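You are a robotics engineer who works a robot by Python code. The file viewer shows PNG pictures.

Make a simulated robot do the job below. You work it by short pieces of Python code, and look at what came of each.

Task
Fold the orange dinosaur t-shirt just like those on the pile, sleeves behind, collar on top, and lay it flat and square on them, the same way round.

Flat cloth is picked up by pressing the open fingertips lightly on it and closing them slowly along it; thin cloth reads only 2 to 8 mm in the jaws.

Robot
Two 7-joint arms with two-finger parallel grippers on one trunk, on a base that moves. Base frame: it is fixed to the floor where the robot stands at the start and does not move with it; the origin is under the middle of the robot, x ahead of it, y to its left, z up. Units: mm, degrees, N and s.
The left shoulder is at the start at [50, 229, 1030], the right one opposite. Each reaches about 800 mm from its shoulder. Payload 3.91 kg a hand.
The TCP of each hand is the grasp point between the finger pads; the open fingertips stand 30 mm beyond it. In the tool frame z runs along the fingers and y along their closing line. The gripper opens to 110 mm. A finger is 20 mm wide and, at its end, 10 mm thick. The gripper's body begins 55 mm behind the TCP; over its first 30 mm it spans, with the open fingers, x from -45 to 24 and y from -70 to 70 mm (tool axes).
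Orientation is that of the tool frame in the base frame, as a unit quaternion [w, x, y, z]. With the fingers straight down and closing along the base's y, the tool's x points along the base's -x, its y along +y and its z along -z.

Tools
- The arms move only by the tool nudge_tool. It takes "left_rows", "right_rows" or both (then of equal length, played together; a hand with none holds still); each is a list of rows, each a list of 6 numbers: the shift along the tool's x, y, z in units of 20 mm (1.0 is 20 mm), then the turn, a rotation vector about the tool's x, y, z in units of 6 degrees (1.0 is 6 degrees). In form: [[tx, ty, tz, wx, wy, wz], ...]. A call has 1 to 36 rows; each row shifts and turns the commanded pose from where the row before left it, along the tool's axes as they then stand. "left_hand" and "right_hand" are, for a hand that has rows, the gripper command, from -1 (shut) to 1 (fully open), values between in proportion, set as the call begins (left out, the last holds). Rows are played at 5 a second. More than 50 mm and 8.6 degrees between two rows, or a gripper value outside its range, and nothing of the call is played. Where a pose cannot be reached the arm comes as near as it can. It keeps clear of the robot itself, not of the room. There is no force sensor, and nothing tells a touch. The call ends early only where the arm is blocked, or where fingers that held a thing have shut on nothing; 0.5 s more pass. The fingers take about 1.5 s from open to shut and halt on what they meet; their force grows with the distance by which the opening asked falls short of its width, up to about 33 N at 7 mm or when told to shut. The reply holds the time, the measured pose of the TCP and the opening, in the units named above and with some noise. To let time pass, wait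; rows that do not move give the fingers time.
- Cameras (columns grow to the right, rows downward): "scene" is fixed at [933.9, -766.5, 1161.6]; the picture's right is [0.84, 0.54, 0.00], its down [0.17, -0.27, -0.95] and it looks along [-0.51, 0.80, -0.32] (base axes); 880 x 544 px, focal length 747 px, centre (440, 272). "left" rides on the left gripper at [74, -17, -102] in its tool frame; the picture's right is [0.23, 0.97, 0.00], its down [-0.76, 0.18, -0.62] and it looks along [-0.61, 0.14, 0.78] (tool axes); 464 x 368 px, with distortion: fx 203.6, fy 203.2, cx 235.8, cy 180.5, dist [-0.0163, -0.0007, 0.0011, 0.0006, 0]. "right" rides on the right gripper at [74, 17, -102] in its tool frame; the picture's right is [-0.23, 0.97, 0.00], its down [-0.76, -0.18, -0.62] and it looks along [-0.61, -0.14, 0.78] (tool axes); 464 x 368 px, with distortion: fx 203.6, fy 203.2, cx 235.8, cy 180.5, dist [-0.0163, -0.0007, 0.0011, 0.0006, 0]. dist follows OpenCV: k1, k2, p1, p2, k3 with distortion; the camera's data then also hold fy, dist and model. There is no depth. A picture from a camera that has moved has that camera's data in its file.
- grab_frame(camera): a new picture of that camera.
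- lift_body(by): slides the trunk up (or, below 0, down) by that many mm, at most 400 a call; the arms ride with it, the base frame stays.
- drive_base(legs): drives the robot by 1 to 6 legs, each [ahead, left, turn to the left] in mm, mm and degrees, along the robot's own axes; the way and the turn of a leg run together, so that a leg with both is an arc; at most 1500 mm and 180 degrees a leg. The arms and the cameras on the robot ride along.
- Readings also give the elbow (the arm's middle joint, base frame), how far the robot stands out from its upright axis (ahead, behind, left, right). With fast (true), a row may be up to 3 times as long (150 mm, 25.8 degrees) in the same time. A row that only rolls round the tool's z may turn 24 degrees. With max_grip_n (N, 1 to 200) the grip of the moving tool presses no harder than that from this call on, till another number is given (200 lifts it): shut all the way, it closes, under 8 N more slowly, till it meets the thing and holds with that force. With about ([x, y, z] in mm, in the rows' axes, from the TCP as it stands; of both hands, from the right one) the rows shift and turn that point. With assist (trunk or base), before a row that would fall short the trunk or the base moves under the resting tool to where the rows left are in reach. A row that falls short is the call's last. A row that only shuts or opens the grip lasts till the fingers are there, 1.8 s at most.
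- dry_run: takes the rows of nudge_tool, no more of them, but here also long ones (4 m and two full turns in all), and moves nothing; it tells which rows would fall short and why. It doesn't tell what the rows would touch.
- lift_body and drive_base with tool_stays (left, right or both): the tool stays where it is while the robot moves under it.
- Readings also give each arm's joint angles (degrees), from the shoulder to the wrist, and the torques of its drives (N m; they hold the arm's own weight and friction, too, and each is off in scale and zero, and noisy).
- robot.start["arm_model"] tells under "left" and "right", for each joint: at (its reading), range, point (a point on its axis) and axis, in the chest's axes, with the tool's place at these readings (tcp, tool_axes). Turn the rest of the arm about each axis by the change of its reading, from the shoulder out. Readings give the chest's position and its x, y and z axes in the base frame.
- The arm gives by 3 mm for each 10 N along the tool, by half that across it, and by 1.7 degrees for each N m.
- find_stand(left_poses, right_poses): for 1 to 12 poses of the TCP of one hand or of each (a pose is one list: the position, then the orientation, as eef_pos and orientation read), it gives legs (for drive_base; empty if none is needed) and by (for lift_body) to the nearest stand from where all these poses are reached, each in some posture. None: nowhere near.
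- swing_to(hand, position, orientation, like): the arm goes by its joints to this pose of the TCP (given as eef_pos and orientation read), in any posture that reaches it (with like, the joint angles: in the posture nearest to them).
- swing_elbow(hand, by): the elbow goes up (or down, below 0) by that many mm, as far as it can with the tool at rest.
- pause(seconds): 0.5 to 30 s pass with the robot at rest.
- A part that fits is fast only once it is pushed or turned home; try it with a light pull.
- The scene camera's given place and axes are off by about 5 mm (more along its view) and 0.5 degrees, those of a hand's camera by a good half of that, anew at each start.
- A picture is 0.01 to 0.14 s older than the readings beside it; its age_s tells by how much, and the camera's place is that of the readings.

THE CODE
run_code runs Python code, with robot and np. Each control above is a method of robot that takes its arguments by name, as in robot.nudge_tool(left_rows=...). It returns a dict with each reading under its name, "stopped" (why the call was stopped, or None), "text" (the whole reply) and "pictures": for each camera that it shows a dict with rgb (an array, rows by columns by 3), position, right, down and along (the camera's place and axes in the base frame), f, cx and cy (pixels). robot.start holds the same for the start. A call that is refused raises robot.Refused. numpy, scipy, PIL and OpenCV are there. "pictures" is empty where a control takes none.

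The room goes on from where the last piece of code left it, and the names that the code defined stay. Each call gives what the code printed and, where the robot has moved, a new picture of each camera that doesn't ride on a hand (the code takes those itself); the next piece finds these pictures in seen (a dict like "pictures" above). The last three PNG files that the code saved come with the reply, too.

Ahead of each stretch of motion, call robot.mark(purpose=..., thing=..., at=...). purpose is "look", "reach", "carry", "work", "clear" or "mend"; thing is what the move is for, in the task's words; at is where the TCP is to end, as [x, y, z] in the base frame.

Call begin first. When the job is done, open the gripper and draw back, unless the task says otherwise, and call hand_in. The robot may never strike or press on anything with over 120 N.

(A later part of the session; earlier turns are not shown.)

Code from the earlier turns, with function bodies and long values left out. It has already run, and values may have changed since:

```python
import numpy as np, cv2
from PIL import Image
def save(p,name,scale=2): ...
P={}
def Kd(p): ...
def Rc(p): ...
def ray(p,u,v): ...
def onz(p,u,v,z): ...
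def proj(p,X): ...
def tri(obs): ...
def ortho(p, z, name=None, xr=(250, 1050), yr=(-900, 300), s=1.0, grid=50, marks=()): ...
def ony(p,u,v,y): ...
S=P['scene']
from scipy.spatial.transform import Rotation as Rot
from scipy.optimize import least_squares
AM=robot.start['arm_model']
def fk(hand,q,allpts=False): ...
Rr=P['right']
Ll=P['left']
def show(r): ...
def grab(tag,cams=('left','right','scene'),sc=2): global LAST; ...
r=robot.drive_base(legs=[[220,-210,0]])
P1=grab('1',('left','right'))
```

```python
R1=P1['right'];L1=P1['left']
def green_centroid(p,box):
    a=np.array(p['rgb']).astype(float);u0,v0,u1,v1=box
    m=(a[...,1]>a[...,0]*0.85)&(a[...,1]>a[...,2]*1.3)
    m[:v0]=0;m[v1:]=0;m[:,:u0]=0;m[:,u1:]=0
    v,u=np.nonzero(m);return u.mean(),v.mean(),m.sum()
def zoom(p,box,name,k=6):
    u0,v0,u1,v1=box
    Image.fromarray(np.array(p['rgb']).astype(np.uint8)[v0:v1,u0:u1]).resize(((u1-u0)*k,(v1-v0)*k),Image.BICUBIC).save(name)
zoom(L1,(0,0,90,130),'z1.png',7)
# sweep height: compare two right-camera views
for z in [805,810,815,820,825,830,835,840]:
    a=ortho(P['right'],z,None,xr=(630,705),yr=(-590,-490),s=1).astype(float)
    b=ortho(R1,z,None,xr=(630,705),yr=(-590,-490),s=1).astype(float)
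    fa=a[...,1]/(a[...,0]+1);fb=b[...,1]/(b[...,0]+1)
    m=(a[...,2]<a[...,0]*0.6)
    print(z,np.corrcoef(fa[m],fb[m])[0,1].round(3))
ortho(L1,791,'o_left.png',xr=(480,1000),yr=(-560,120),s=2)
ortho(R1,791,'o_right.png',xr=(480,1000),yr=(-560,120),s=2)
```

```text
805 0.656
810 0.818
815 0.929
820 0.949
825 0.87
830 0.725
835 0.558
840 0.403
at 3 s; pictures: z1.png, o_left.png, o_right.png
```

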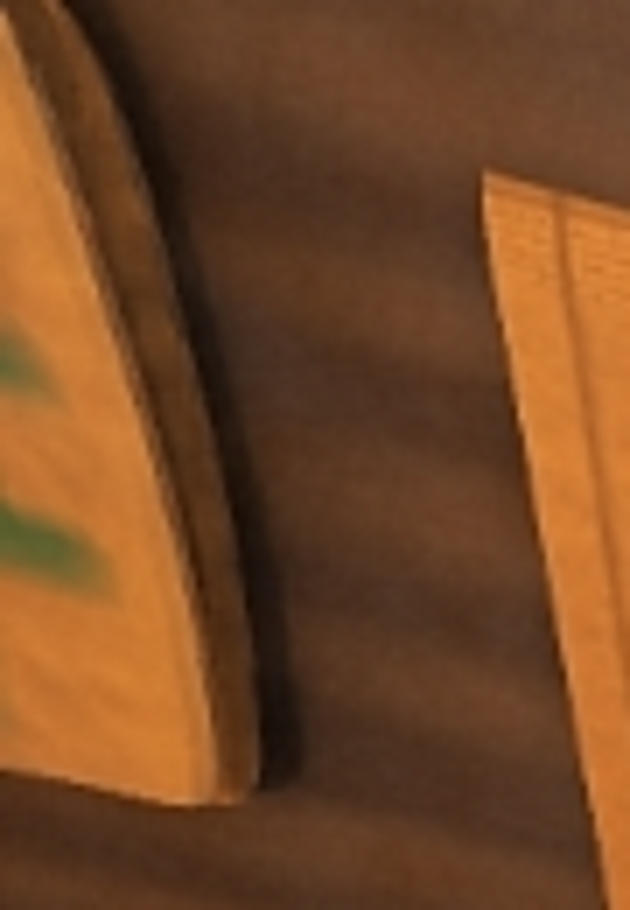

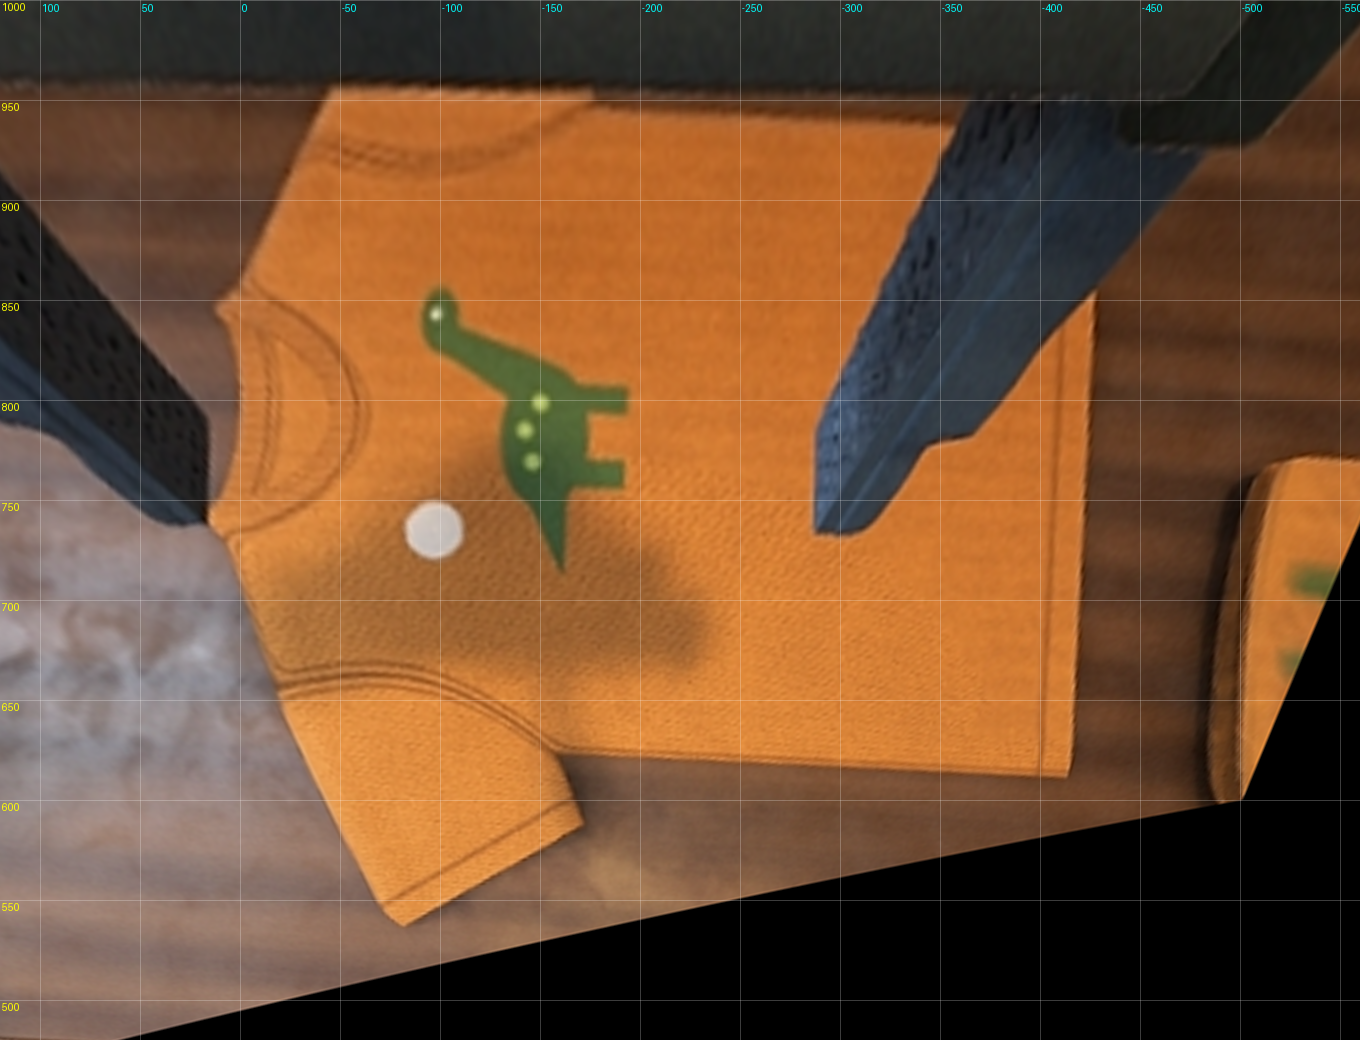

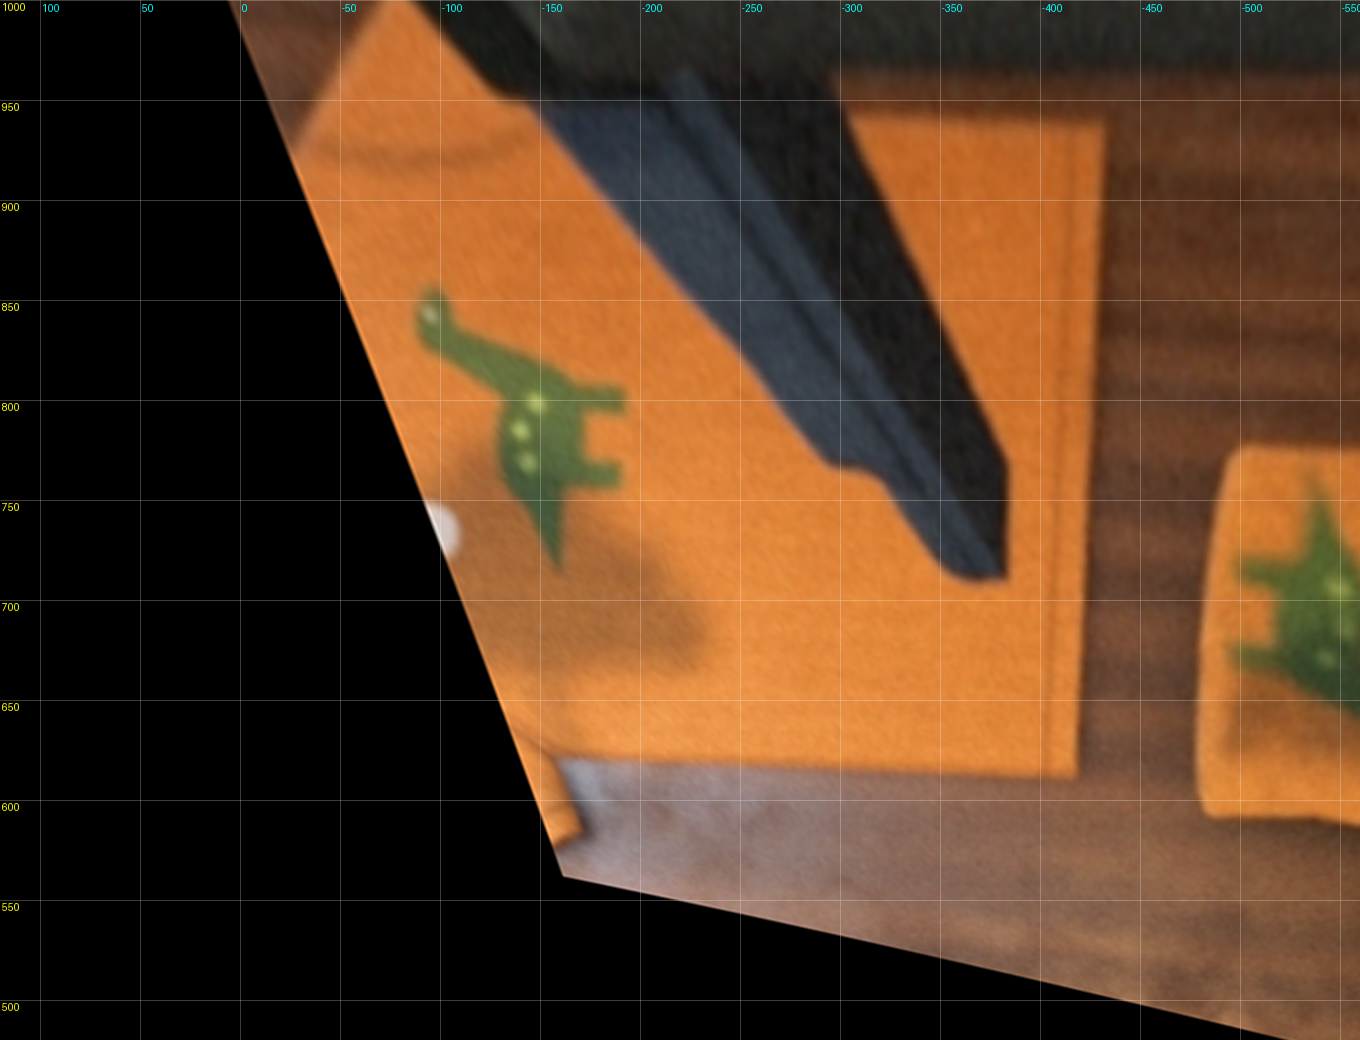

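```python
from scipy.spatial.transform import Slerp
from scipy.interpolate import PchipInterpolator, CubicSpline
def q2R(q): return Rot.from_quat([q[1],q[2],q[3],q[0]]).as_matrix()
def R2q(R):
    x,y,z,w=Rot.from_matrix(R).as_quat(); return [w,x,y,z]
R0=np.diag([-1.,1,-1])
def ori(yaw=0,fwd=0,side=0):
    # yaw about base z from the standard pose; fwd: fingers lean to +x; side: fingers lean to +y
    return Rot.from_euler('x',side,degrees=True).as_matrix()@Rot.from_euler('y',-fwd,degrees=True).as_matrix()@Rot.from_euler('z',yaw,degrees=True).as_matrix()@R0
def tip2tcp(tip,R): return np.asarray(tip,float)-30*R[:,2]
CMD={}
def sync(r,hands=('left','right')):
    for h in hands: CMD[h]=(np.array(r[h+'_eef_pos'],float),q2R(r[h+'_orientation']))
def rows_of(start,path):
    p,R=start;rows=[]
    for p2,R2 in path:
        t=R.T@(p2-p)/20; w=Rot.from_matrix(R.T@R2).as_rotvec(degrees=True)/6
        rows.append([float(x) for x in np.r_[t,w]]);p,R=p2,R2
    return rows
def tipof(pose): return pose[0]+30*pose[1][:,2]
def ease(n,a=0.25):
    t=np.linspace(0,1,400);v=np.clip(np.minimum(t,1-t)/a,0,1)+0.05;s=np.cumsum(v);s=(s-s[0])/(s[-1]-s[0])
    return np.interp(np.arange(1,n+1)/n,t,s)
def path(start,wps,n,ts=None,a=0.25):
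    # wps: list of (fingertip position, R)
    pts=np.array([tipof(start)]+[np.asarray(w[0],float) for w in wps]);Rs=Rot.from_matrix([start[1]]+[w[1] for w in wps])
    if ts is None:
        d=np.linalg.norm(np.diff(pts,axis=0),axis=1)+1e-3; ts=np.r_[0,np.cumsum(d)]/d.sum()
    else: ts=np.r_[0,ts]/ts[-1]
    f=PchipInterpolator(ts,pts);sl=Slerp(ts,Rs);out=[]
    for s in np.clip(ease(n,a),0,ts[-1]):
        R=sl(s).as_matrix();out.append((tip2tcp(f(s),R),R))
    return out
def g(w): return float(np.clip(w/55-1,-1,1))
def chk(rows):
    a=np.array(rows);return round(np.linalg.norm(a[:,:3],axis=1).max()*20,1),round(np.linalg.norm(a[:,3:],axis=1).max()*6,1)
def play(L=None,Rr=None,lw=None,rw=None,dry=False,**kw):
    global LAST
    a={}
    if L is not None: a['left_rows']=rows_of(CMD['left'],L)
    if Rr is not None: a['right_rows']=rows_of(CMD['right'],Rr)
    if dry:
        print([chk(v) for v in a.values()]); r=robot.dry_run(**a);print(r['text']);return r
    if lw is not None: a['left_hand']=g(lw)
    if rw is not None: a['right_hand']=g(rw)
    r=robot.nudge_tool(**a,**kw);LAST=r
    if L is not None: CMD['left']=L[-1]
    if Rr is not None: CMD['right']=Rr[-1]
    print('t',r['time_s'],'stopped',r['stopped'])
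    for h in ['left','right']:
        e=np.array(r[h+'_eef_pos'])-CMD[h][0];ea=Rot.from_matrix(q2R(r[h+'_orientation'])@CMD[h][1].T).as_rotvec(degrees=True)
        print(' ',h,'tip',tipof((np.array(r[h+'_eef_pos']),q2R(r[h+'_orientation']))).round(1),'err',e.round(1),ea.round(1),'w',r[h+'_grip_width'],'q',np.round(r[h+'_joint angles']).astype(int),'tq',r[h+'_joint torques'])
    return r
sync(LAST)
# refine table / cloth height with all views of the sun and the hem corner
def sun_c(p,u,v,rad=12):
    a=np.array(p['rgb']).astype(float);m=(a[...,2]>0.62*a[...,0])&(a[...,0]>150)
    V,U=np.mgrid[:a.shape[0],:a.shape[1]];m&=(U-u)**2+(V-v)**2<rad**2
    return U[m].mean(),V[m].mean()
s1=sun_c(S,625.5,405,20);s2=sun_c(L1,258.5,142)
print(s1,s2,tri([(S,*s1),(L1,*s2)]))
print('hem',tri([(L1,139/2-.25,49/2-.25),(R1,592/2-.25,149/2-.25)]))
print('eye',tri([(L1,489/2-.25,367/2-.25),(R1,889/2-.25,299/2-.25),(S,739.2,434.8)]))
print('eye',tri([(L1,489/2-.25,367/2-.25),(R1,889/2-.25,299/2-.25)]))
O=np.array([792,14.]);th=np.radians(-2.2)
eu=np.array([np.cos(th),np.sin(th)]);es=np.array([np.sin(th),-np.cos(th)])
def SH(u,s,z=790): return np.r_[O+u*eu+s*es,z]
print(SH(90,42),SH(90,420))
Rg=ori(-92.2)
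for h,s in [('left',42),('right',420)]:
    print(robot.find_stand(**{h+'_poses':[list(tip2tcp(SH(90,s),Rg))+R2q(Rg)]})['text'])
```

```text
Traceback (most recent call last):
  File "code8", line 55, in <module>
    sync(LAST)
    ~~~~^^^^^^
  File "code8", line 14, in sync
    for h in hands: CMD[h]=(np.array(r[h+'_eef_pos'],float),q2R(r[h+'_orientation']))
                                     ~^^^^^^^^^^^^^^
KeyError: 'left_eef_pos'
at 3 s; pictures: none, as the robot has not moved
```

```python
def grab(tag,cams=('left','right','scene'),sc=2):
    out={}
    for c in cams:
        r_=robot.grab_frame(camera=c); out[c]=r_['pictures'][c]; save(out[c],f'{c}_{tag}.png',sc)
    return out
LAST=r;sync(LAST);print(CMD)
def sun_c(p,u,v,rad=12):
    a=np.array(p['rgb']).astype(float);m=(a[...,2]>0.62*a[...,0])&(a[...,0]>150)
    V,U=np.mgrid[:a.shape[0],:a.shape[1]];m&=(U-u)**2+(V-v)**2<rad**2
    return U[m].mean(),V[m].mean()
s1=sun_c(S,625.5,405,20);s2=sun_c(L1,258.5,142)
print(s1,s2,tri([(S,*s1),(L1,*s2)]))
print('hem',tri([(L1,139/2-.25,49/2-.25),(R1,592/2-.25,149/2-.25)]))
print('eye',tri([(L1,489/2-.25,367/2-.25),(R1,889/2-.25,299/2-.25),(S,739.2,434.8)]))
print('eye',tri([(L1,489/2-.25,367/2-.25),(R1,889/2-.25,299/2-.25)]))
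O=np.array([792,14.]);th=np.radians(-2.2)
eu=np.array([np.cos(th),np.sin(th)]);es=np.array([np.sin(th),-np.cos(th)])
def SH(u,s,z=790): return np.r_[O+u*eu+s*es,z]
print(SH(90,42),SH(90,420))
Rg=ori(-92.2)
for h,s in [('left',42),('right',420)]:
    print(robot.find_stand(**{h+'_poses':[[float(x) for x in list(tip2tcp(SH(90,s),Rg))+R2q(Rg)]]})['text'])
```

```text
{'left': (array([ 632.1, -163.5, 1048.9]), array([[-0.99990001,  0.01400129,  0.0019859 ],
       [ 0.01399729,  0.99990001, -0.0020139 ],
       [-0.0020139 , -0.0019859 , -0.999996  ]])), 'right': (array([ 587.5, -521.7, 1092.3]), array([[-0.999936  ,  0.00800774, -0.00799174],
       [ 0.00799174,  0.999966  ,  0.00203193],
       [ 0.00800774,  0.00196794, -0.999966  ]]))}
(np.float64(625.0618892508144), np.float64(404.4527687296417)) (np.float64(258.1045751633987), np.float64(141.73202614379085)) (array([732.13720894, -98.61863295, 794.2917409 ]), [1.2, 1.2])
hem (array([ 612.49133109, -416.15709265,  785.10150031]), [0.1, 0.1])
eye (array([841.17687661, -99.051111  , 794.32056055]), [0.3, 0.5, 0.2])
eye (array([840.85383582, -99.23252984, 794.83812506]), [0.3, 0.3])
[880.3213745  -31.42394531 790.        ] [ 865.81078266 -409.14532771  790.        ]
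legs: [[75.0, 0.0, 0.0], [0.0, 0.0, -15.0]]
by: 0.0
legs: [[75.0, 0.0, 0.0], [0.0, 0.0, 15.0]]
by: 0.0
at 3 s; pictures: scene
```

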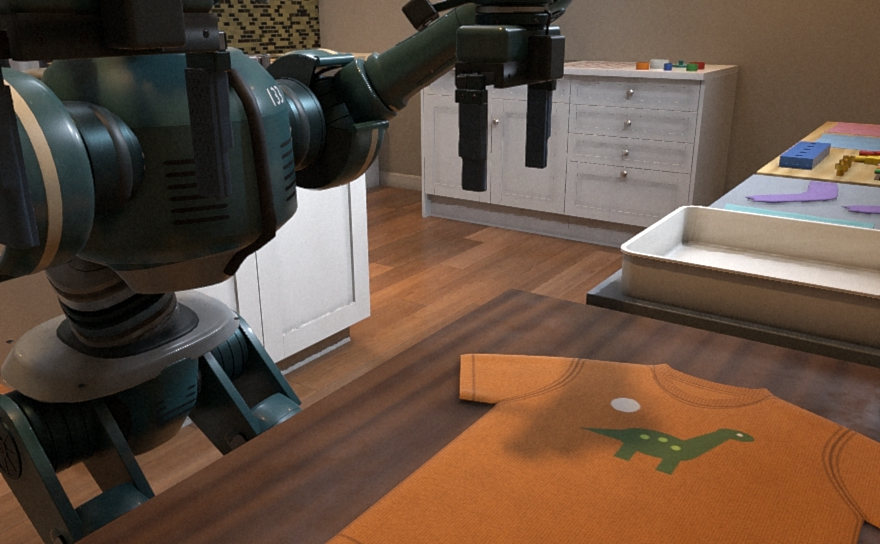

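```python
def sub(pth,k): 
    idx=list(range(k-1,len(pth),k))
    if idx[-1]!=len(pth)-1: idx.append(len(pth)-1)
    return [pth[i] for i in idx]
dx=np.array([-45,0,0.])
seq={}
for h,s in [('left',42),('right',420)]:
    G=SH(90,s,792)+dx
    end=G+np.r_[-305*eu,8]
    wps=[(G+[0,0,30],ori(-92.2)),(G,ori(-92.2)),(G+[10,0,110],ori(-92.2,10)),(G+[20,0,220],ori(-92.2,25)),(G+[25,0,335],ori(-92.2,40))]
    for f in [.2,.4,.6,.8,1]:
        wps.append(((G+[25,0,335])*(1-f)+end*f,ori(-92.2,40*(1-f)+10*f)))
    seq[h]=[(tip2tcp(p,R),R) for p,R in wps]
r=play(seq['left'],seq['right'],dry=True)
print({k:v for k,v in r.items() if k not in('text','pictures')})
```

```text
[(np.float64(312.3), np.float64(91.4)), (np.float64(353.3), np.float64(91.7))]
right hand would fall short: row 1, 2, 3, 4, 5, 10 (row 1: joint 1, 2 at its end (1 is at the shoulder); short by 81.0 mm and 21.0 degrees; the last pose is in reach with the trunk moved by -100.0 mm; with assist the robot looks for a place from which the rows are in reach)
{'stopped': None, 'right hand would fall short': 'row 1, 2, 3, 4, 5, 10 (row 1: joint 1, 2 at its end (1 is at the shoulder); short by 81.0 mm and 21.0 degrees; the last pose is in reach with the trunk moved by -100.0 mm; with assist the robot looks for a place from which the rows are in reach)'}
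at 3 s; pictures: scene
```

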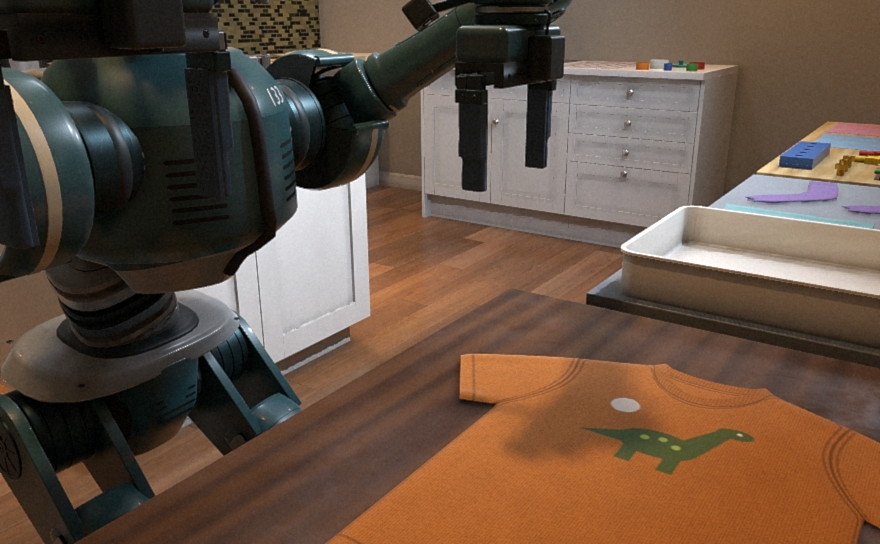

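```python
def ik(hand,p,R,chest,q0,head=0,wq=0.02,qpref=None):
    Rb=Rot.from_euler('z',head,degrees=True).as_matrix()
    pl=Rb.T@(np.asarray(p)-np.asarray(chest));Rl=Rb.T@R
    rg=np.array(AM[hand]['range']);q0=np.clip(np.array(q0,float),rg[:,0]+1.1,rg[:,1]-1.1);qp=q0 if qpref is None else np.array(qpref,float)
    def f(q):
        pp,RR=fk(hand,q)
        return np.r_[pp-pl,3*Rot.from_matrix(RR@Rl.T).as_rotvec(degrees=True),wq*(q-qp)]
    s=least_squares(f,q0,bounds=(rg[:,0]+1,rg[:,1]-1),max_nfev=60)
    pp,RR,pts=fk(hand,s.x,True)
    return s.x,np.linalg.norm(s.fun[:6]),Rb@pts[3]+chest
chest=np.array([265,-213,1030.])
rng=np.random.default_rng(0)
for h,s,yaw in [('left',42,-92),('right',420,-92),('right',420,88)]:
    R=ori(yaw);p=tip2tcp(SH(90,s,822),R);rg=np.array(AM[h]['range']);print(h,yaw)
    for i in range(10):
        q,e,el=ik(h,p,R,chest,rng.uniform(rg[:,0],rg[:,1]))
        if e<1: print('  ',q.round(),el.round())
```

```text
left -92
   [ 112.   10. -146.   51.  -37.   70.  108.] [ 606.   57. 1129.]
   [ 112.  -20.  146.   51. -139.  -71. -104.] [ 595.  -79. 1125.]
   [ 110.  -22.  140.   51. -132.  -73. -106.] [ 595.  -88. 1116.]
   [  69.    7.  -27.   51. -149.  114.  106.] [610.  45. 936.]
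   [  69.    7.  -27.   51.   31. -114.  -74.] [610.  45. 936.]
right -92
   [  97.   25. -102.   58.  -80.   86.  -55.] [ 603. -554. 1062.]
   [ 114.  -22.  143.   58.   46.   70. -105.] [ 589. -337. 1133.]
   [ 101.   24. -110.   58.  107.  -82.  124.] [ 602. -550. 1078.]
   [  96.   25. -100.   58.  -81.   87.  -55.] [ 603. -555. 1057.]
right 88
   [ 69. -22.  37.  58. 133. 113.  74.] [ 593. -337.  939.]
   [114. -22. 143.  58.  46.  70.  75.] [ 589. -337. 1133.]
   [  68.   14.  -36.   58. -137.  114.  115.] [ 603. -507.  933.]
at 3 s; pictures: none, as the robot has not moved
```

```python
qa=np.array(LAST['right_joint angles'])
R=ori(-92.2)
for tip in [SH(90,420,870),SH(40,440,900),SH(-50,480,960)]:
  for pref in [[97,25,-102,58,-80,86,-55],[115,25,-125,58,-55,80,-55]]:
    q,e,el=ik('right',tip2tcp(tip,R),R,chest,pref)
    print(tip.round(),q.round(),round(e,1),el.round())
    for t in np.linspace(0,1,6):
        p,RR,pts=fk('right',qa+(q-qa)*t,True);print('    ',(p+chest).round(),RR[:,2].round(2),(pts[3]+chest).round())
```

```text
[ 866. -409.  870.] [ 101.   24. -101.   57.  -78.   91.  -56.] 0.0 [ 601. -551. 1083.]
     [ 635. -519. 1092.] [-0.01  0.   -1.  ] [ 380. -668. 1232.]
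     [ 632. -667. 1056.] [ 0.16  0.29 -0.94] [ 317. -733. 1139.]
     [ 661. -699.  942.] [ 0.18  0.54 -0.82] [ 339. -752. 1027.]
     [ 738. -609.  855.] [ 0.03  0.64 -0.76] [ 434. -722.  965.]
     [ 808. -483.  841.] [-0.13  0.47 -0.87] [ 542. -650.  989.]
     [ 866. -409.  900.] [-0.  0. -1.] [ 601. -551. 1083.]
[ 866. -409.  870.] [ 112.   20. -126.   57.  -57.   80.  -60.] 0.0 [ 595. -532. 1131.]
     [ 635. -519. 1092.] [-0.01  0.   -1.  ] [ 380. -668. 1232.]
     [ 631. -662. 1043.] [ 0.15  0.38 -0.91] [ 314. -735. 1133.]
     [ 670. -667.  922.] [ 0.15  0.67 -0.73] [ 346. -751. 1018.]
     [ 744. -550.  842.] [-0.04  0.76 -0.65] [ 452. -714.  968.]
     [ 801. -431.  831.] [-0.2   0.53 -0.82] [ 558. -635. 1016.]
     [ 866. -409.  900.] [ 0.  0. -1.] [ 595. -532. 1131.]
[ 815. -427.  900.] [ 106.   35. -100.   75.  -77.   93.  -48.] 0.0 [ 572. -602. 1100.]
     [ 635. -519. 1092.] [-0.01  0.   -1.  ] [ 380. -668. 1232.]
     [ 622. -652. 1061.] [ 0.13  0.24 -0.96] [ 313. -729. 1149.]
     [ 644. -680.  969.] [ 0.16  0.48 -0.86] [ 327. -752. 1047.]
     [ 709. -604.  899.] [ 0.03  0.58 -0.81] [ 410. -735.  988.]
     [ 770. -493.  889.] [-0.1   0.43 -0.9 ] [ 512. -681. 1009.]
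     [ 815. -427.  930.] [-0.  0. -1.] [ 572. -602. 1100.]
[ 815. -427.  900.] [ 121.   29. -126.   75.  -59.   80.  -54.] 0.0 [ 560. -580. 1163.]
     [ 635. -519. 1092.] [-0.01  0.   -1.  ] [ 380. -668. 1232.]
     [ 623. -648. 1050.] [ 0.14  0.33 -0.93] [ 309. -732. 1142.]
     [ 656. -650.  951.] [ 0.15  0.62 -0.77] [ 334. -752. 1035.]
     [ 722. -542.  891.] [-0.02  0.71 -0.7 ] [ 432. -727.  991.]
     [ 768. -434.  883.] [-0.16  0.5  -0.85] [ 531. -665. 1044.]
     [ 815. -427.  930.] [-0.  0. -1.] [ 560. -580. 1163.]
[ 724. -464.  960.] [115.  50. -96.  97. -73. 101. -40.] 0.0 [ 511. -667. 1118.]
     [ 635. -519. 1092.] [-0.01  0.   -1.  ] [ 380. -668. 1232.]
     [ 606. -633. 1073.] [ 0.1   0.18 -0.98] [ 306. -722. 1164.]
     [ 609. -658. 1007.] [ 0.12  0.39 -0.91] [ 305. -749. 1074.]
     [ 653. -602.  960.] [ 0.04  0.49 -0.87] [ 371. -747. 1019.]
     [ 697. -517.  959.] [-0.06  0.36 -0.93] [ 458. -718. 1035.]
     [ 724. -464.  990.] [-0.  0. -1.] [ 511. -667. 1118.]
[ 724. -464.  960.] [ 136.   44. -126.   97.  -59.   86.  -47.] 0.0 [ 486. -647. 1189.]
     [ 635. -519. 1092.] [-0.01  0.   -1.  ] [ 380. -668. 1232.]
     [ 607. -634. 1064.] [ 0.13  0.26 -0.96] [ 299. -725. 1156.]
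     [ 623. -636.  991.] [ 0.14  0.53 -0.84] [ 309. -751. 1060.]
     [ 672. -550.  954.] [ 0.01  0.62 -0.78] [ 391. -743. 1021.]
     [ 704. -464.  957.] [-0.1   0.43 -0.9 ] [ 474. -705. 1074.]
     [ 724. -464.  990.] [-0.  0. -1.] [ 486. -647. 1189.]
at 3 s; pictures: none, as the robot has not moved
```

```python
def fl(a): return [float(x) for x in a]
robot.mark(purpose='reach',thing='orange dinosaur t-shirt, hem end of the far fold line',at=fl(SH(90,420,821)))
r=robot.drive_base(legs=[[48,0,0]]);show(r)
Rg=ori(-92.2)
r=robot.swing_to(hand='right',position=fl(SH(-40,470,985)),orientation=fl(R2q(Rg)),like=[120,45,-105,95,-68,96,-42]);show(r)
LAST=r;sync(r)
seq={}
for h,s in [('left',42),('right',420)]:
    G=SH(90,s,792)
    end=G+np.r_[-305*eu,8]
    wps=[(G+[0,0,30],ori(-92.2)),(G,ori(-92.2)),(G+[10,0,110],ori(-92.2,10)),(G+[20,0,220],ori(-92.2,25)),(G+[25,0,335],ori(-92.2,40))]
    for f in [.2,.4,.6,.8,1]:
        wps.append(((G+[25,0,335])*(1-f)+end*f,ori(-92.2,40*(1-f)+5*f)))
    seq[h]=[(tip2tcp(p,R),R) for p,R in wps]
r=play(seq['left'],seq['right'],dry=True)
P2=grab('2',('right',))
```

```text
t 3.8 stopped None
left [ 680.9 -163.1 1048.6] [ 0.001  0.006  1.    -0.001] w 110.0 q [123.  22. -94.  92. 121. -97.  70.] elb [ 567.  111. 1190.]
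right [ 637.2 -521.1 1092. ] [-0.003  0.003  1.     0.001] w 110.0 q [ -14.  131.   37.  102.  -47.   97. -147.] elb [ 381. -669. 1233.]
base [267.1, -212.7, -0.2] chest [267.9, -213.2, 1030.4] out [460.0, 300.0, 390.0, 530.0]
t 8.7 stopped None
left [ 680.9 -163.1 1048.6] [ 0.002  0.006  1.    -0.001] w 110.0 q [123.  22. -94.  92. 121. -97.  70.] elb [ 567.  111. 1192.]
right [ 734.3 -454.1  984.5] [-0.001  0.721  0.693  0.003] w 110.0 q [ 118.   47. -102.   95.  -71.   97.  -41.] elb [ 517. -658. 1132.]
base [267.4, -212.7, -0.2] chest [267.9, -213.3, 1030.9] out [540.0, 300.0, 390.0, 510.0]
[(np.float64(309.4), np.float64(91.5)), (np.float64(192.0), np.float64(15.0))]
every row is in reach
at 9 s; pictures: scene, right_2.png
```

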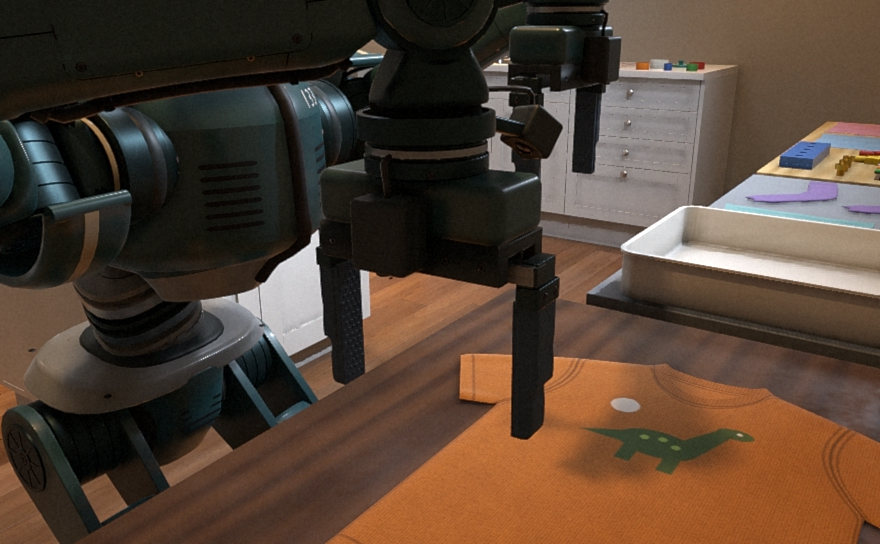

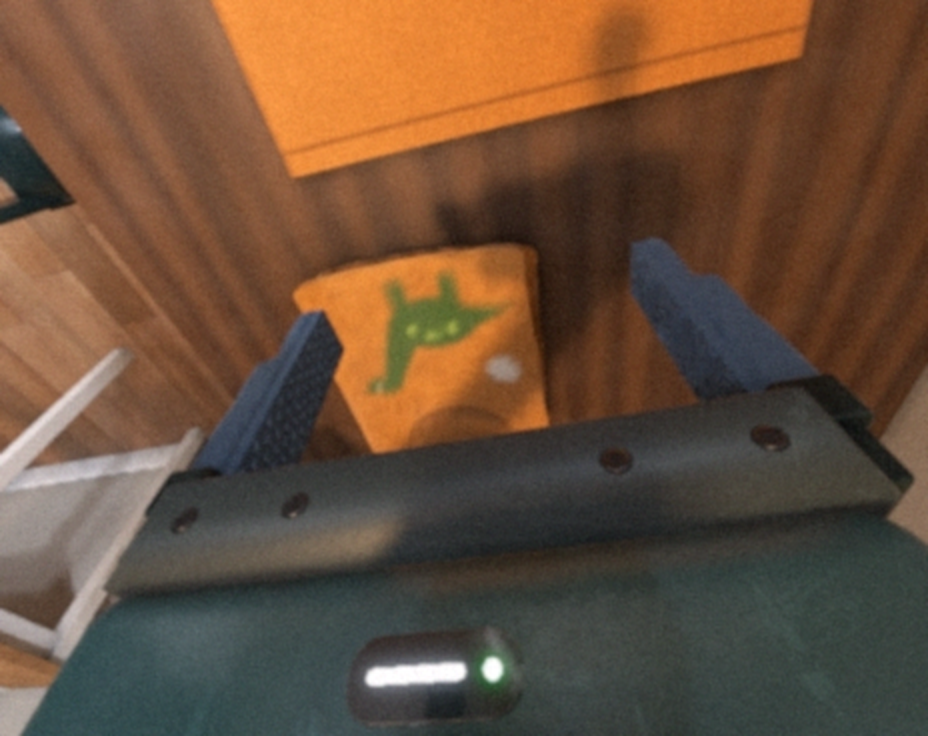

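```python
R2=P2['right']
print('pile sun',tri([(R1,435/2-.25,311/2-.25),(R2,503/2-.25,369/2-.25)]))
print('pile foot',tri([(R1,521/2-.25,272/2-.25),(R2,445/2-.25,273/2-.25)]))
print('hem near',tri([(R1,592/2-.25,149/2-.25),(R2,295/2-.25,177/2-.25)]))
print('hem far',tri([(R1,596/2-.25,405/2-.25),(R2,802/2-.25,56/2-.25)]))
GL=SH(90,42,815);GR=SH(90,420,815)
robot.mark(purpose='reach',thing='orange dinosaur t-shirt, shoulder and hem on the far fold line',at=fl(GL+[0,0,8]))
n=16
L=path(CMD['left'],[(GL+[-25,-12,60],ori(-78)),(GL,Rg)],n,ts=np.array([.78,1]))
Rr=path(CMD['right'],[(GR+[-15,-5,40],Rg),(GR,Rg)],n,ts=np.array([.78,1]))
print(chk(rows_of(CMD['left'],L)))
r=play(L,Rr,lw=44,rw=44)
P3=grab('3',('left','right'))
```

```text
pile sun (array([ 721.29145823, -595.17370528,  826.3077314 ]), [0.6, 0.6])
pile foot (array([ 700.28564669, -500.58983798,  822.97219686]), [1.2, 1.2])
hem near (array([ 613.27723628, -418.46259397,  785.6418047 ]), [2.4, 2.4])
hem far (array([ 933.77209637, -433.75577108,  796.60795178]), [3.0, 3.0])
(np.float64(29.5), np.float64(8.1))
t 12.2 stopped None
  left tip [880.2 -31.4 814.7] err [ 0.1  0.  -0.3] [ 0.   0.3 -0.1] w 43.9 q [ 94  21 -98  53  97 -87 -61] tq [17.73, 0.49, 5.12, -0.64, -0.13, 0.08, -0.07]
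  right tip [ 864.8 -410.1  814.1] err [-0.7 -0.8 -0.9] [-0.3  0.5  0.3] w 43.9 q [  98   24 -105   59  -78   84  -55] tq [16.06, -0.44, 5.12, -1.8, -0.1, -0.08, 0.18]
at 12 s; pictures: scene, left_3.png, right_3.png
```

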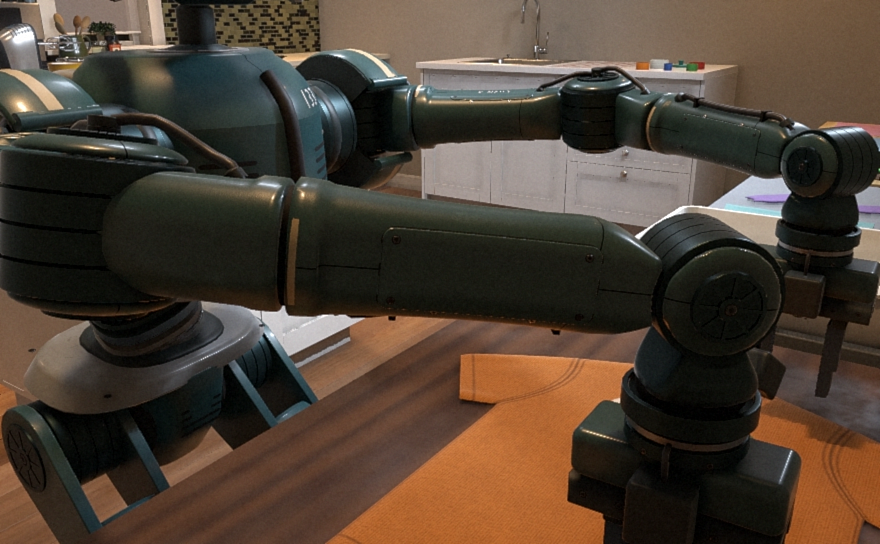

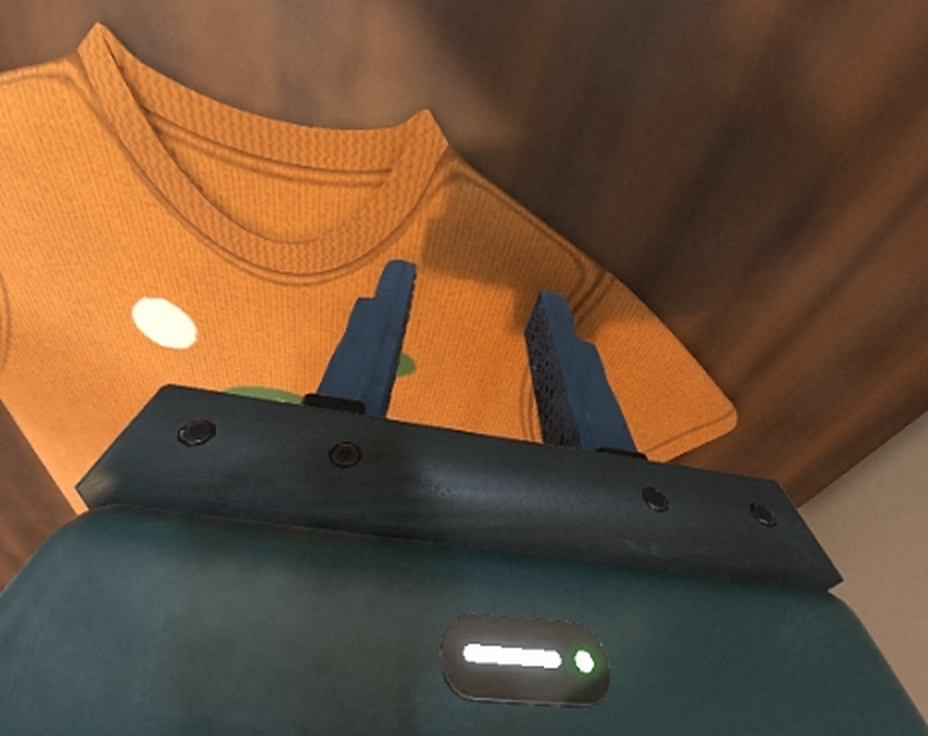

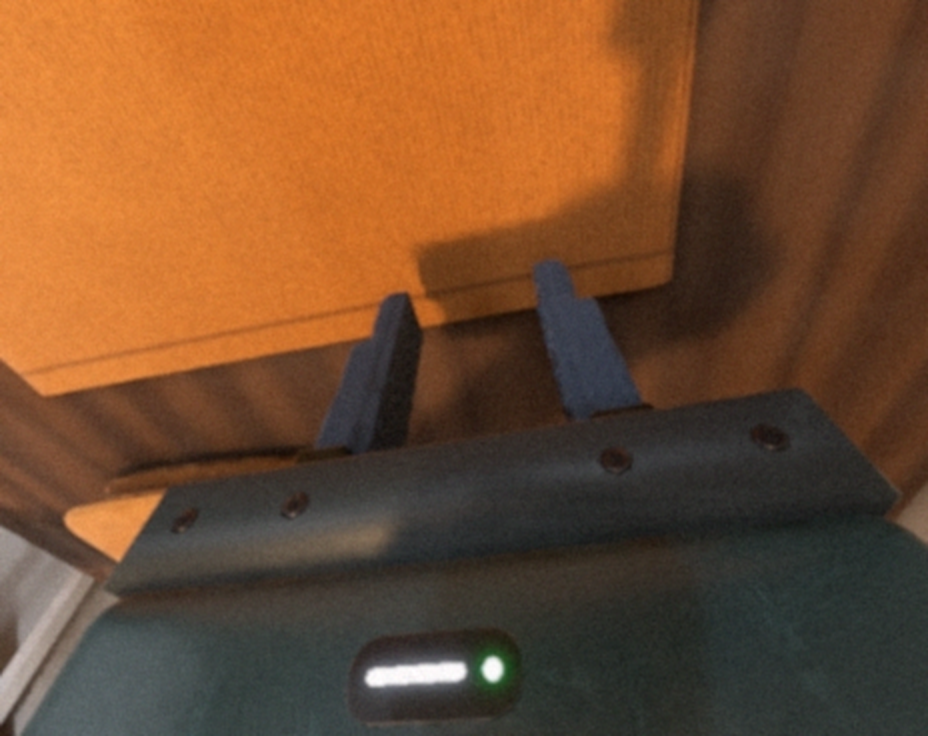

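```python
L3=P3['left'];R3=P3['right']
print('sun',tri([(L1,*s2),(L3,164/2-.25,323/2-.25)]))
print('neck',tri([(L1,578/2-.25,386/2-.25),(L3,428/2-.25,110/2-.25)]))
print('hem far',tri([(R2,802/2-.25,56/2-.25),(R3,671/2-.25,281/2-.25)]))
print('hem near',tri([(R2,295/2-.25,177/2-.25),(R3,44/2-.25,395/2-.25)]))
def foot(pose,w):
    p,R=pose;t=p+30*R[:,2]
    return [t+a*R[:,0]+b*R[:,1] for a in(-10,10) for b in (-w/2-10,-w/2,w/2,w/2+10)]
ortho(L3,792,'o_left.png',xr=(650,1080),yr=(-200,60),s=2.5,marks=foot(CMD['left'],44))
ortho(R3,792,'o_right.png',xr=(580,980),yr=(-520,-300),s=2.5,marks=foot(CMD['right'],44))
zoom(L3,(20,0,250,150),'z.png',6)
```

```text
sun (array([738.80382547, -93.89324983, 781.16170162]), [1.4, 1.4])
neck (array([856.03461987,  19.05489592, 780.40849724]), [2.2, 2.2])
hem far (array([ 944.01647721, -438.4944476 ,  786.97151713]), [1.4, 1.4])
hem near (array([ 616.21620617, -421.08421245,  788.83540311]), [1.0, 1.0])
at 12 s; pictures: o_left.png, o_right.png, z.png
```

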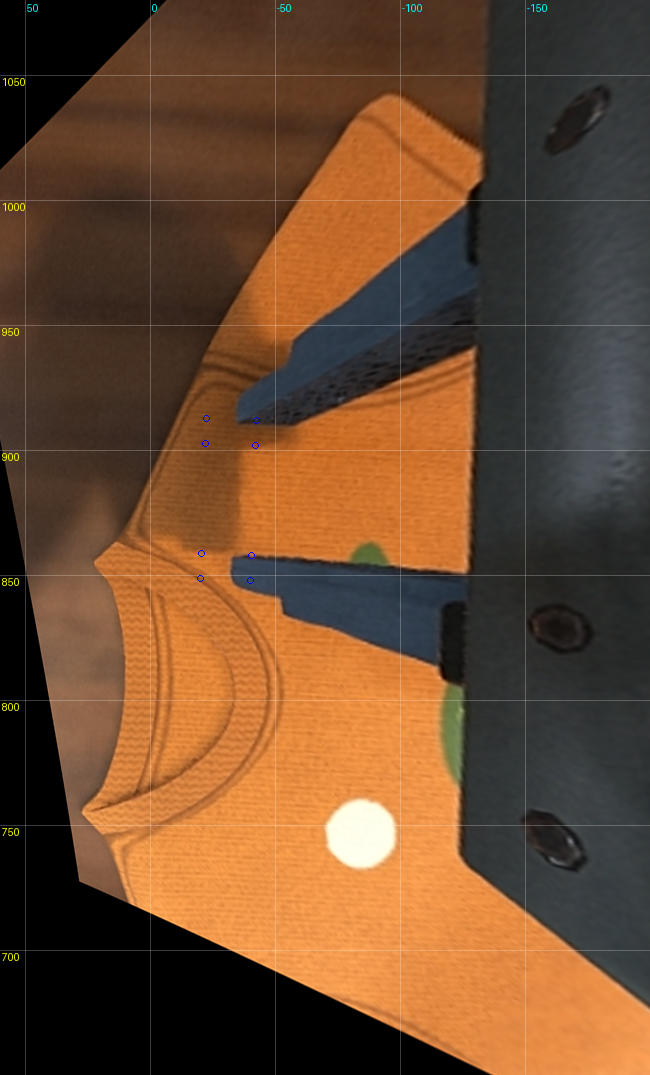

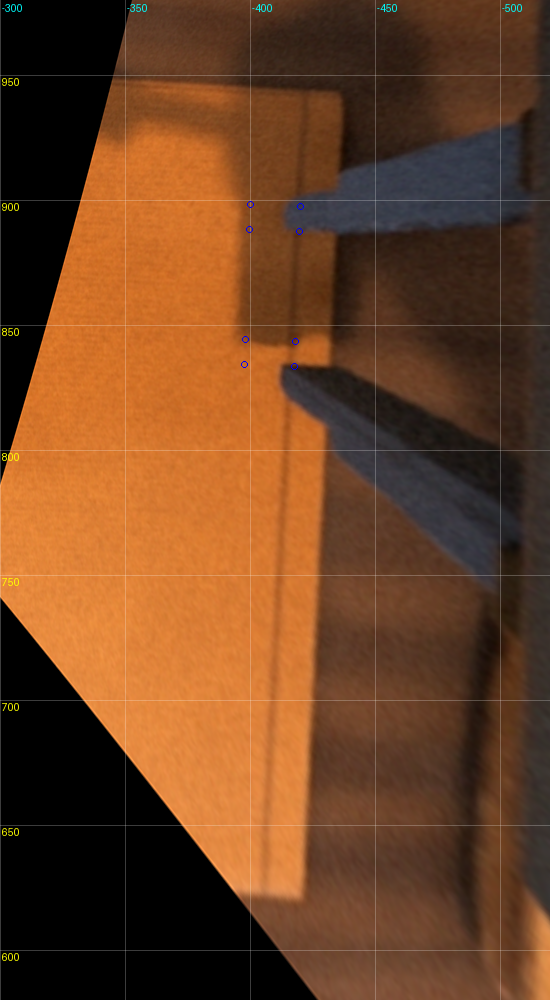

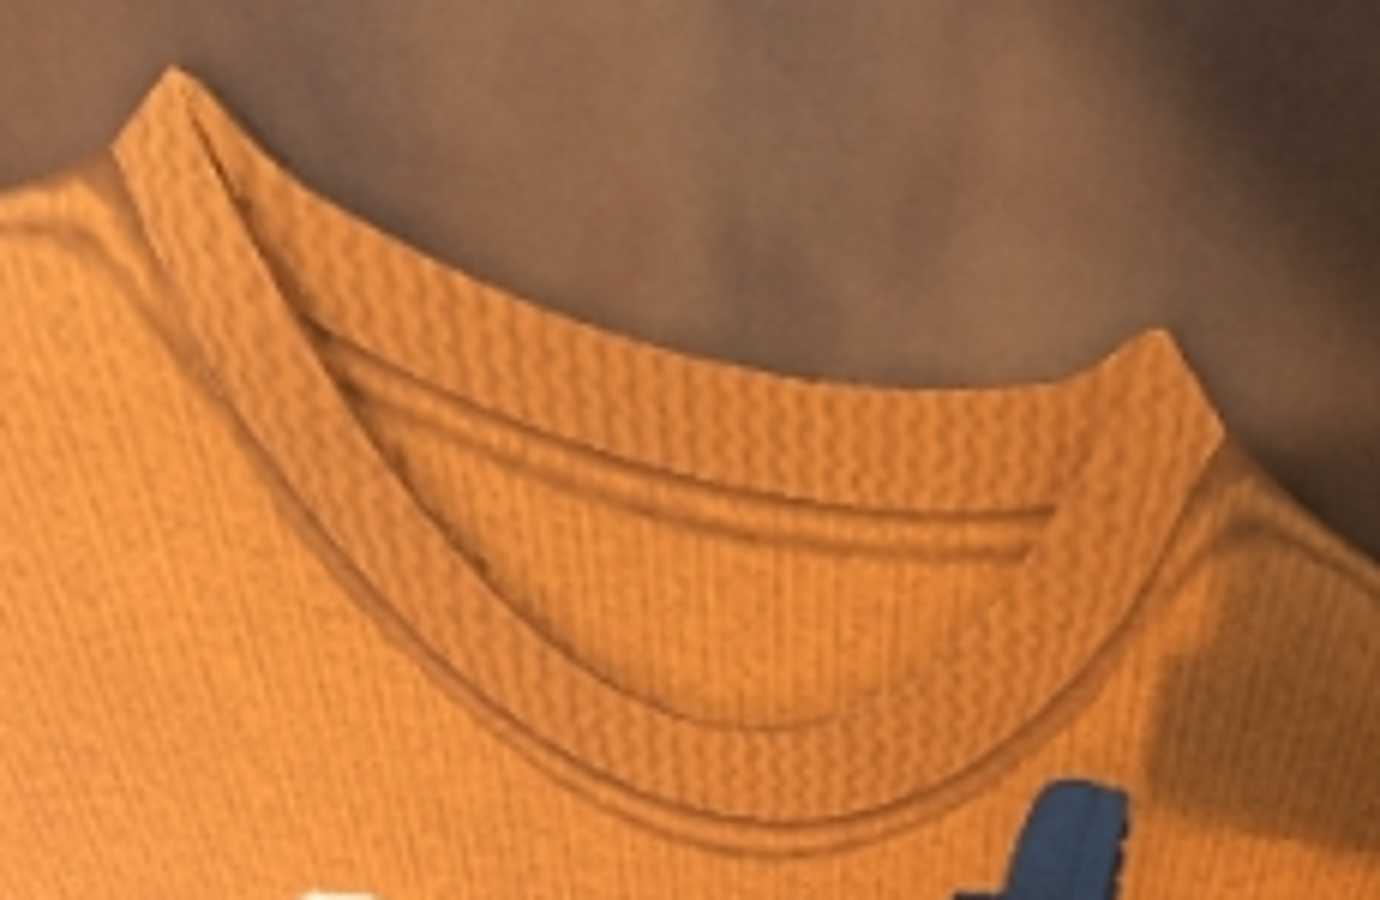

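```python
GL=np.array([890,-32,785.]);GR=np.array([871,-412,787.])
robot.mark(purpose='reach',thing='orange dinosaur t-shirt, shoulder and hem on the far fold line',at=fl(GL+[0,0,30]))
n=6
L=path(CMD['left'],[(GL+[0,0,12],Rg),(GL,Rg)],n)
Rr=path(CMD['right'],[(GR+[0,0,12],Rg),(GR,Rg)],n)
r=play(L,Rr)
P4=grab('4',('left','right'))
```

```text
t 13.6 stopped None
  left tip [889.3 -31.8 784.6] err [-0.5  0.2 -0.4] [0.  0.3 0.1] w 43.9 q [ 90  19 -98  48  96 -85 -63] tq [18.27, 0.68, 4.71, -0.32, -0.12, 0.05, 0.03]
  right tip [ 870.3 -412.8  786.6] err [-0.5 -0.6 -0.4] [-0.4  0.4  0.2] w 43.9 q [  94   24 -105   57  -79   82  -56] tq [15.72, -0.34, 4.9, -2.01, -0.13, -0.13, 0.16]
at 14 s; pictures: scene, left_4.png, right_4.png
```

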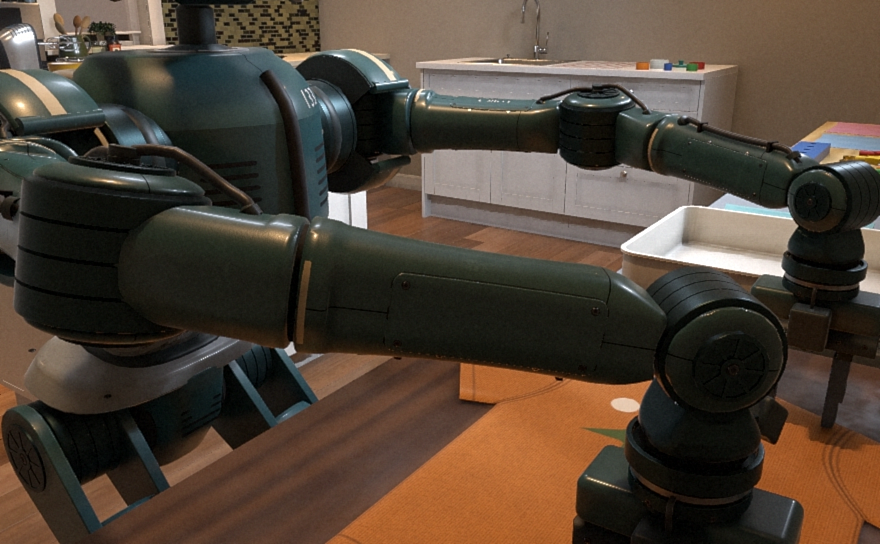

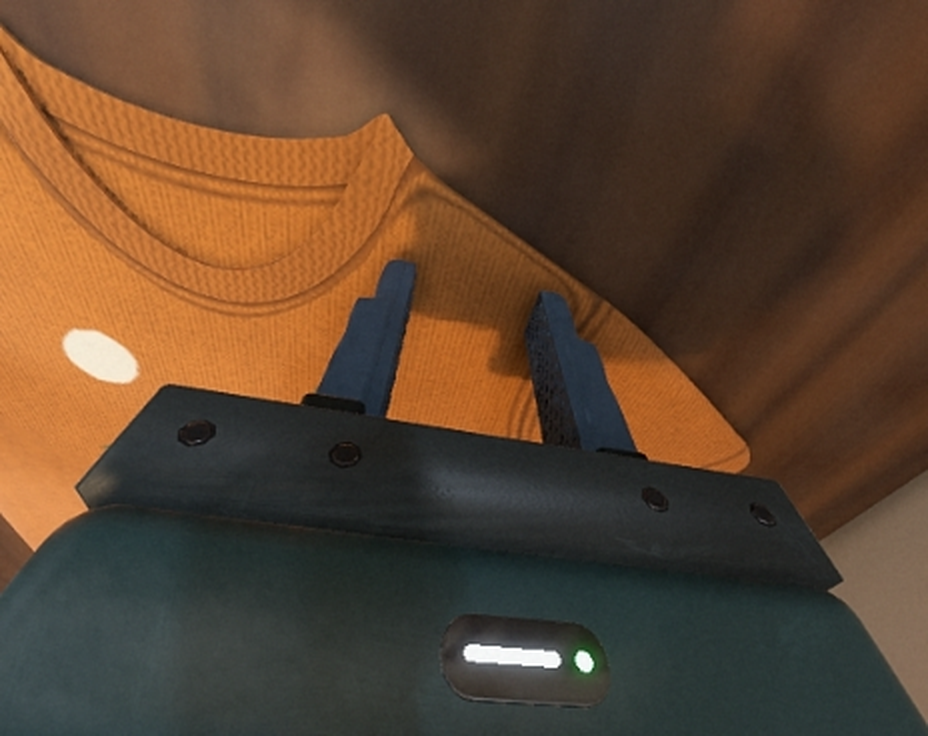

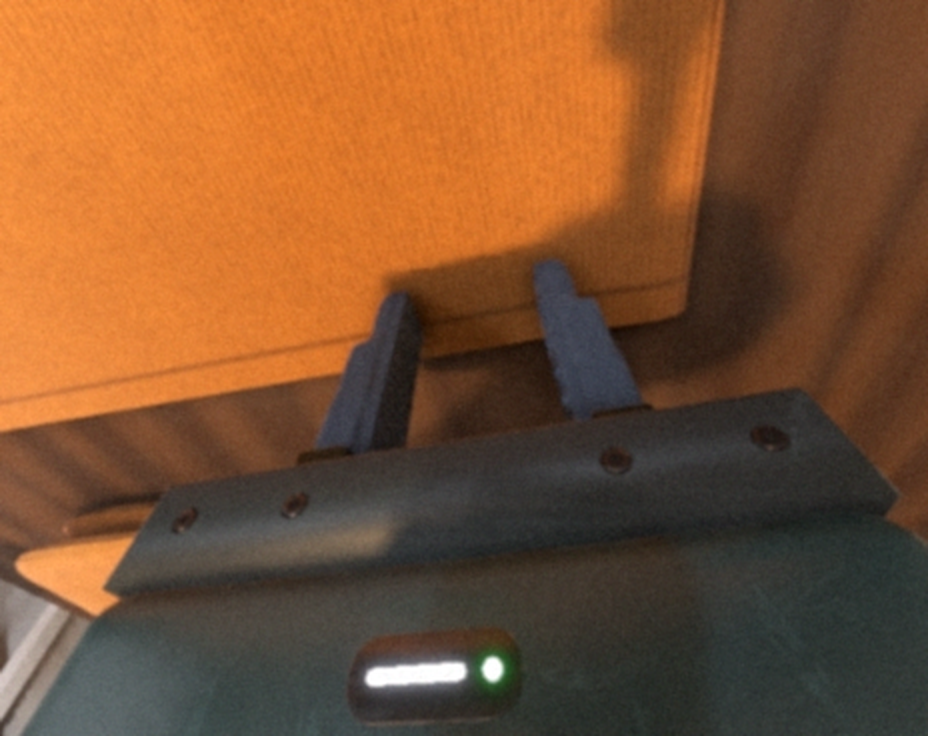

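```python
L4=P4['left'];R4=P4['right']
def sweep(pa,pb,xr,yr,zs):
    out=[]
    for z in zs:
        a=ortho(pa,z,None,xr=xr,yr=yr,s=2).astype(np.float32)[...,:2].mean(2);b=ortho(pb,z,None,xr=xr,yr=yr,s=2).astype(np.float32)[...,:2].mean(2)
        f=lambda x:cv2.GaussianBlur(np.log(x+10),(0,0),1.5)-cv2.GaussianBlur(np.log(x+10),(0,0),8)
        out.append(round(float(np.corrcoef(f(a).ravel(),f(b).ravel())[0,1]),2))
    return list(zip(zs,out))
print(sweep(L3,L4,(725,835),(-110,30),list(range(772,794,2))))
print(sweep(R3,R4,(700,810),(-450,-390),list(range(772,794,2))))
print(sweep(R3,R4,(920,960),(-450,-380),list(range(772,794,2))))
print('sun',tri([(L3,164/2-.25,323/2-.25),(L4,100.5/2-.25,356/2-.25)]))
```

```text
[(772, 0.1), (774, 0.13), (776, 0.15), (778, 0.15), (780, 0.15), (782, 0.15), (784, 0.13), (786, 0.1), (788, 0.07), (790, 0.05), (792, 0.03)]
[(772, 0.61), (774, 0.66), (776, 0.71), (778, 0.76), (780, 0.81), (782, 0.85), (784, 0.88), (786, 0.9), (788, 0.91), (790, 0.91), (792, 0.9)]
[(772, 0.81), (774, 0.79), (776, 0.87), (778, 0.89), (780, 0.9), (782, 0.92), (784, 0.94), (786, 0.96), (788, 0.96), (790, 0.96), (792, 0.94)]
sun (array([737.42093817, -93.37247534, 780.31909969]), [0.0, 0.0])
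at 14 s; pictures: none, as the robot has not moved
```

```python
GL=np.array([890,-32,777.]);GR=np.array([871,-412,781.])
r=play(path(CMD['left'],[(GL,Rg)],3),path(CMD['right'],[(GR,Rg)],3))
P5=grab('5',('left','right'))
```

```text
t 14.4 stopped None
  left tip [889.6 -31.9 780.5] err [-0.4  0.1  3.5] [-0.1  0.1  0.1] w 43.9 q [ 90  19 -98  47  95 -84 -63] tq [14.13, -0.39, 3.4, -0.85, -0.21, 0.23, -0.03]
  right tip [ 870.  -412.9  783.1] err [-0.9 -0.7  2.1] [-0.4  0.3  0.1] w 43.9 q [  94   24 -105   56  -79   81  -56] tq [13.45, -1.21, 4.09, -1.93, -0.13, -0.13, 0.1]
at 14 s; pictures: scene, left_5.png, right_5.png
```

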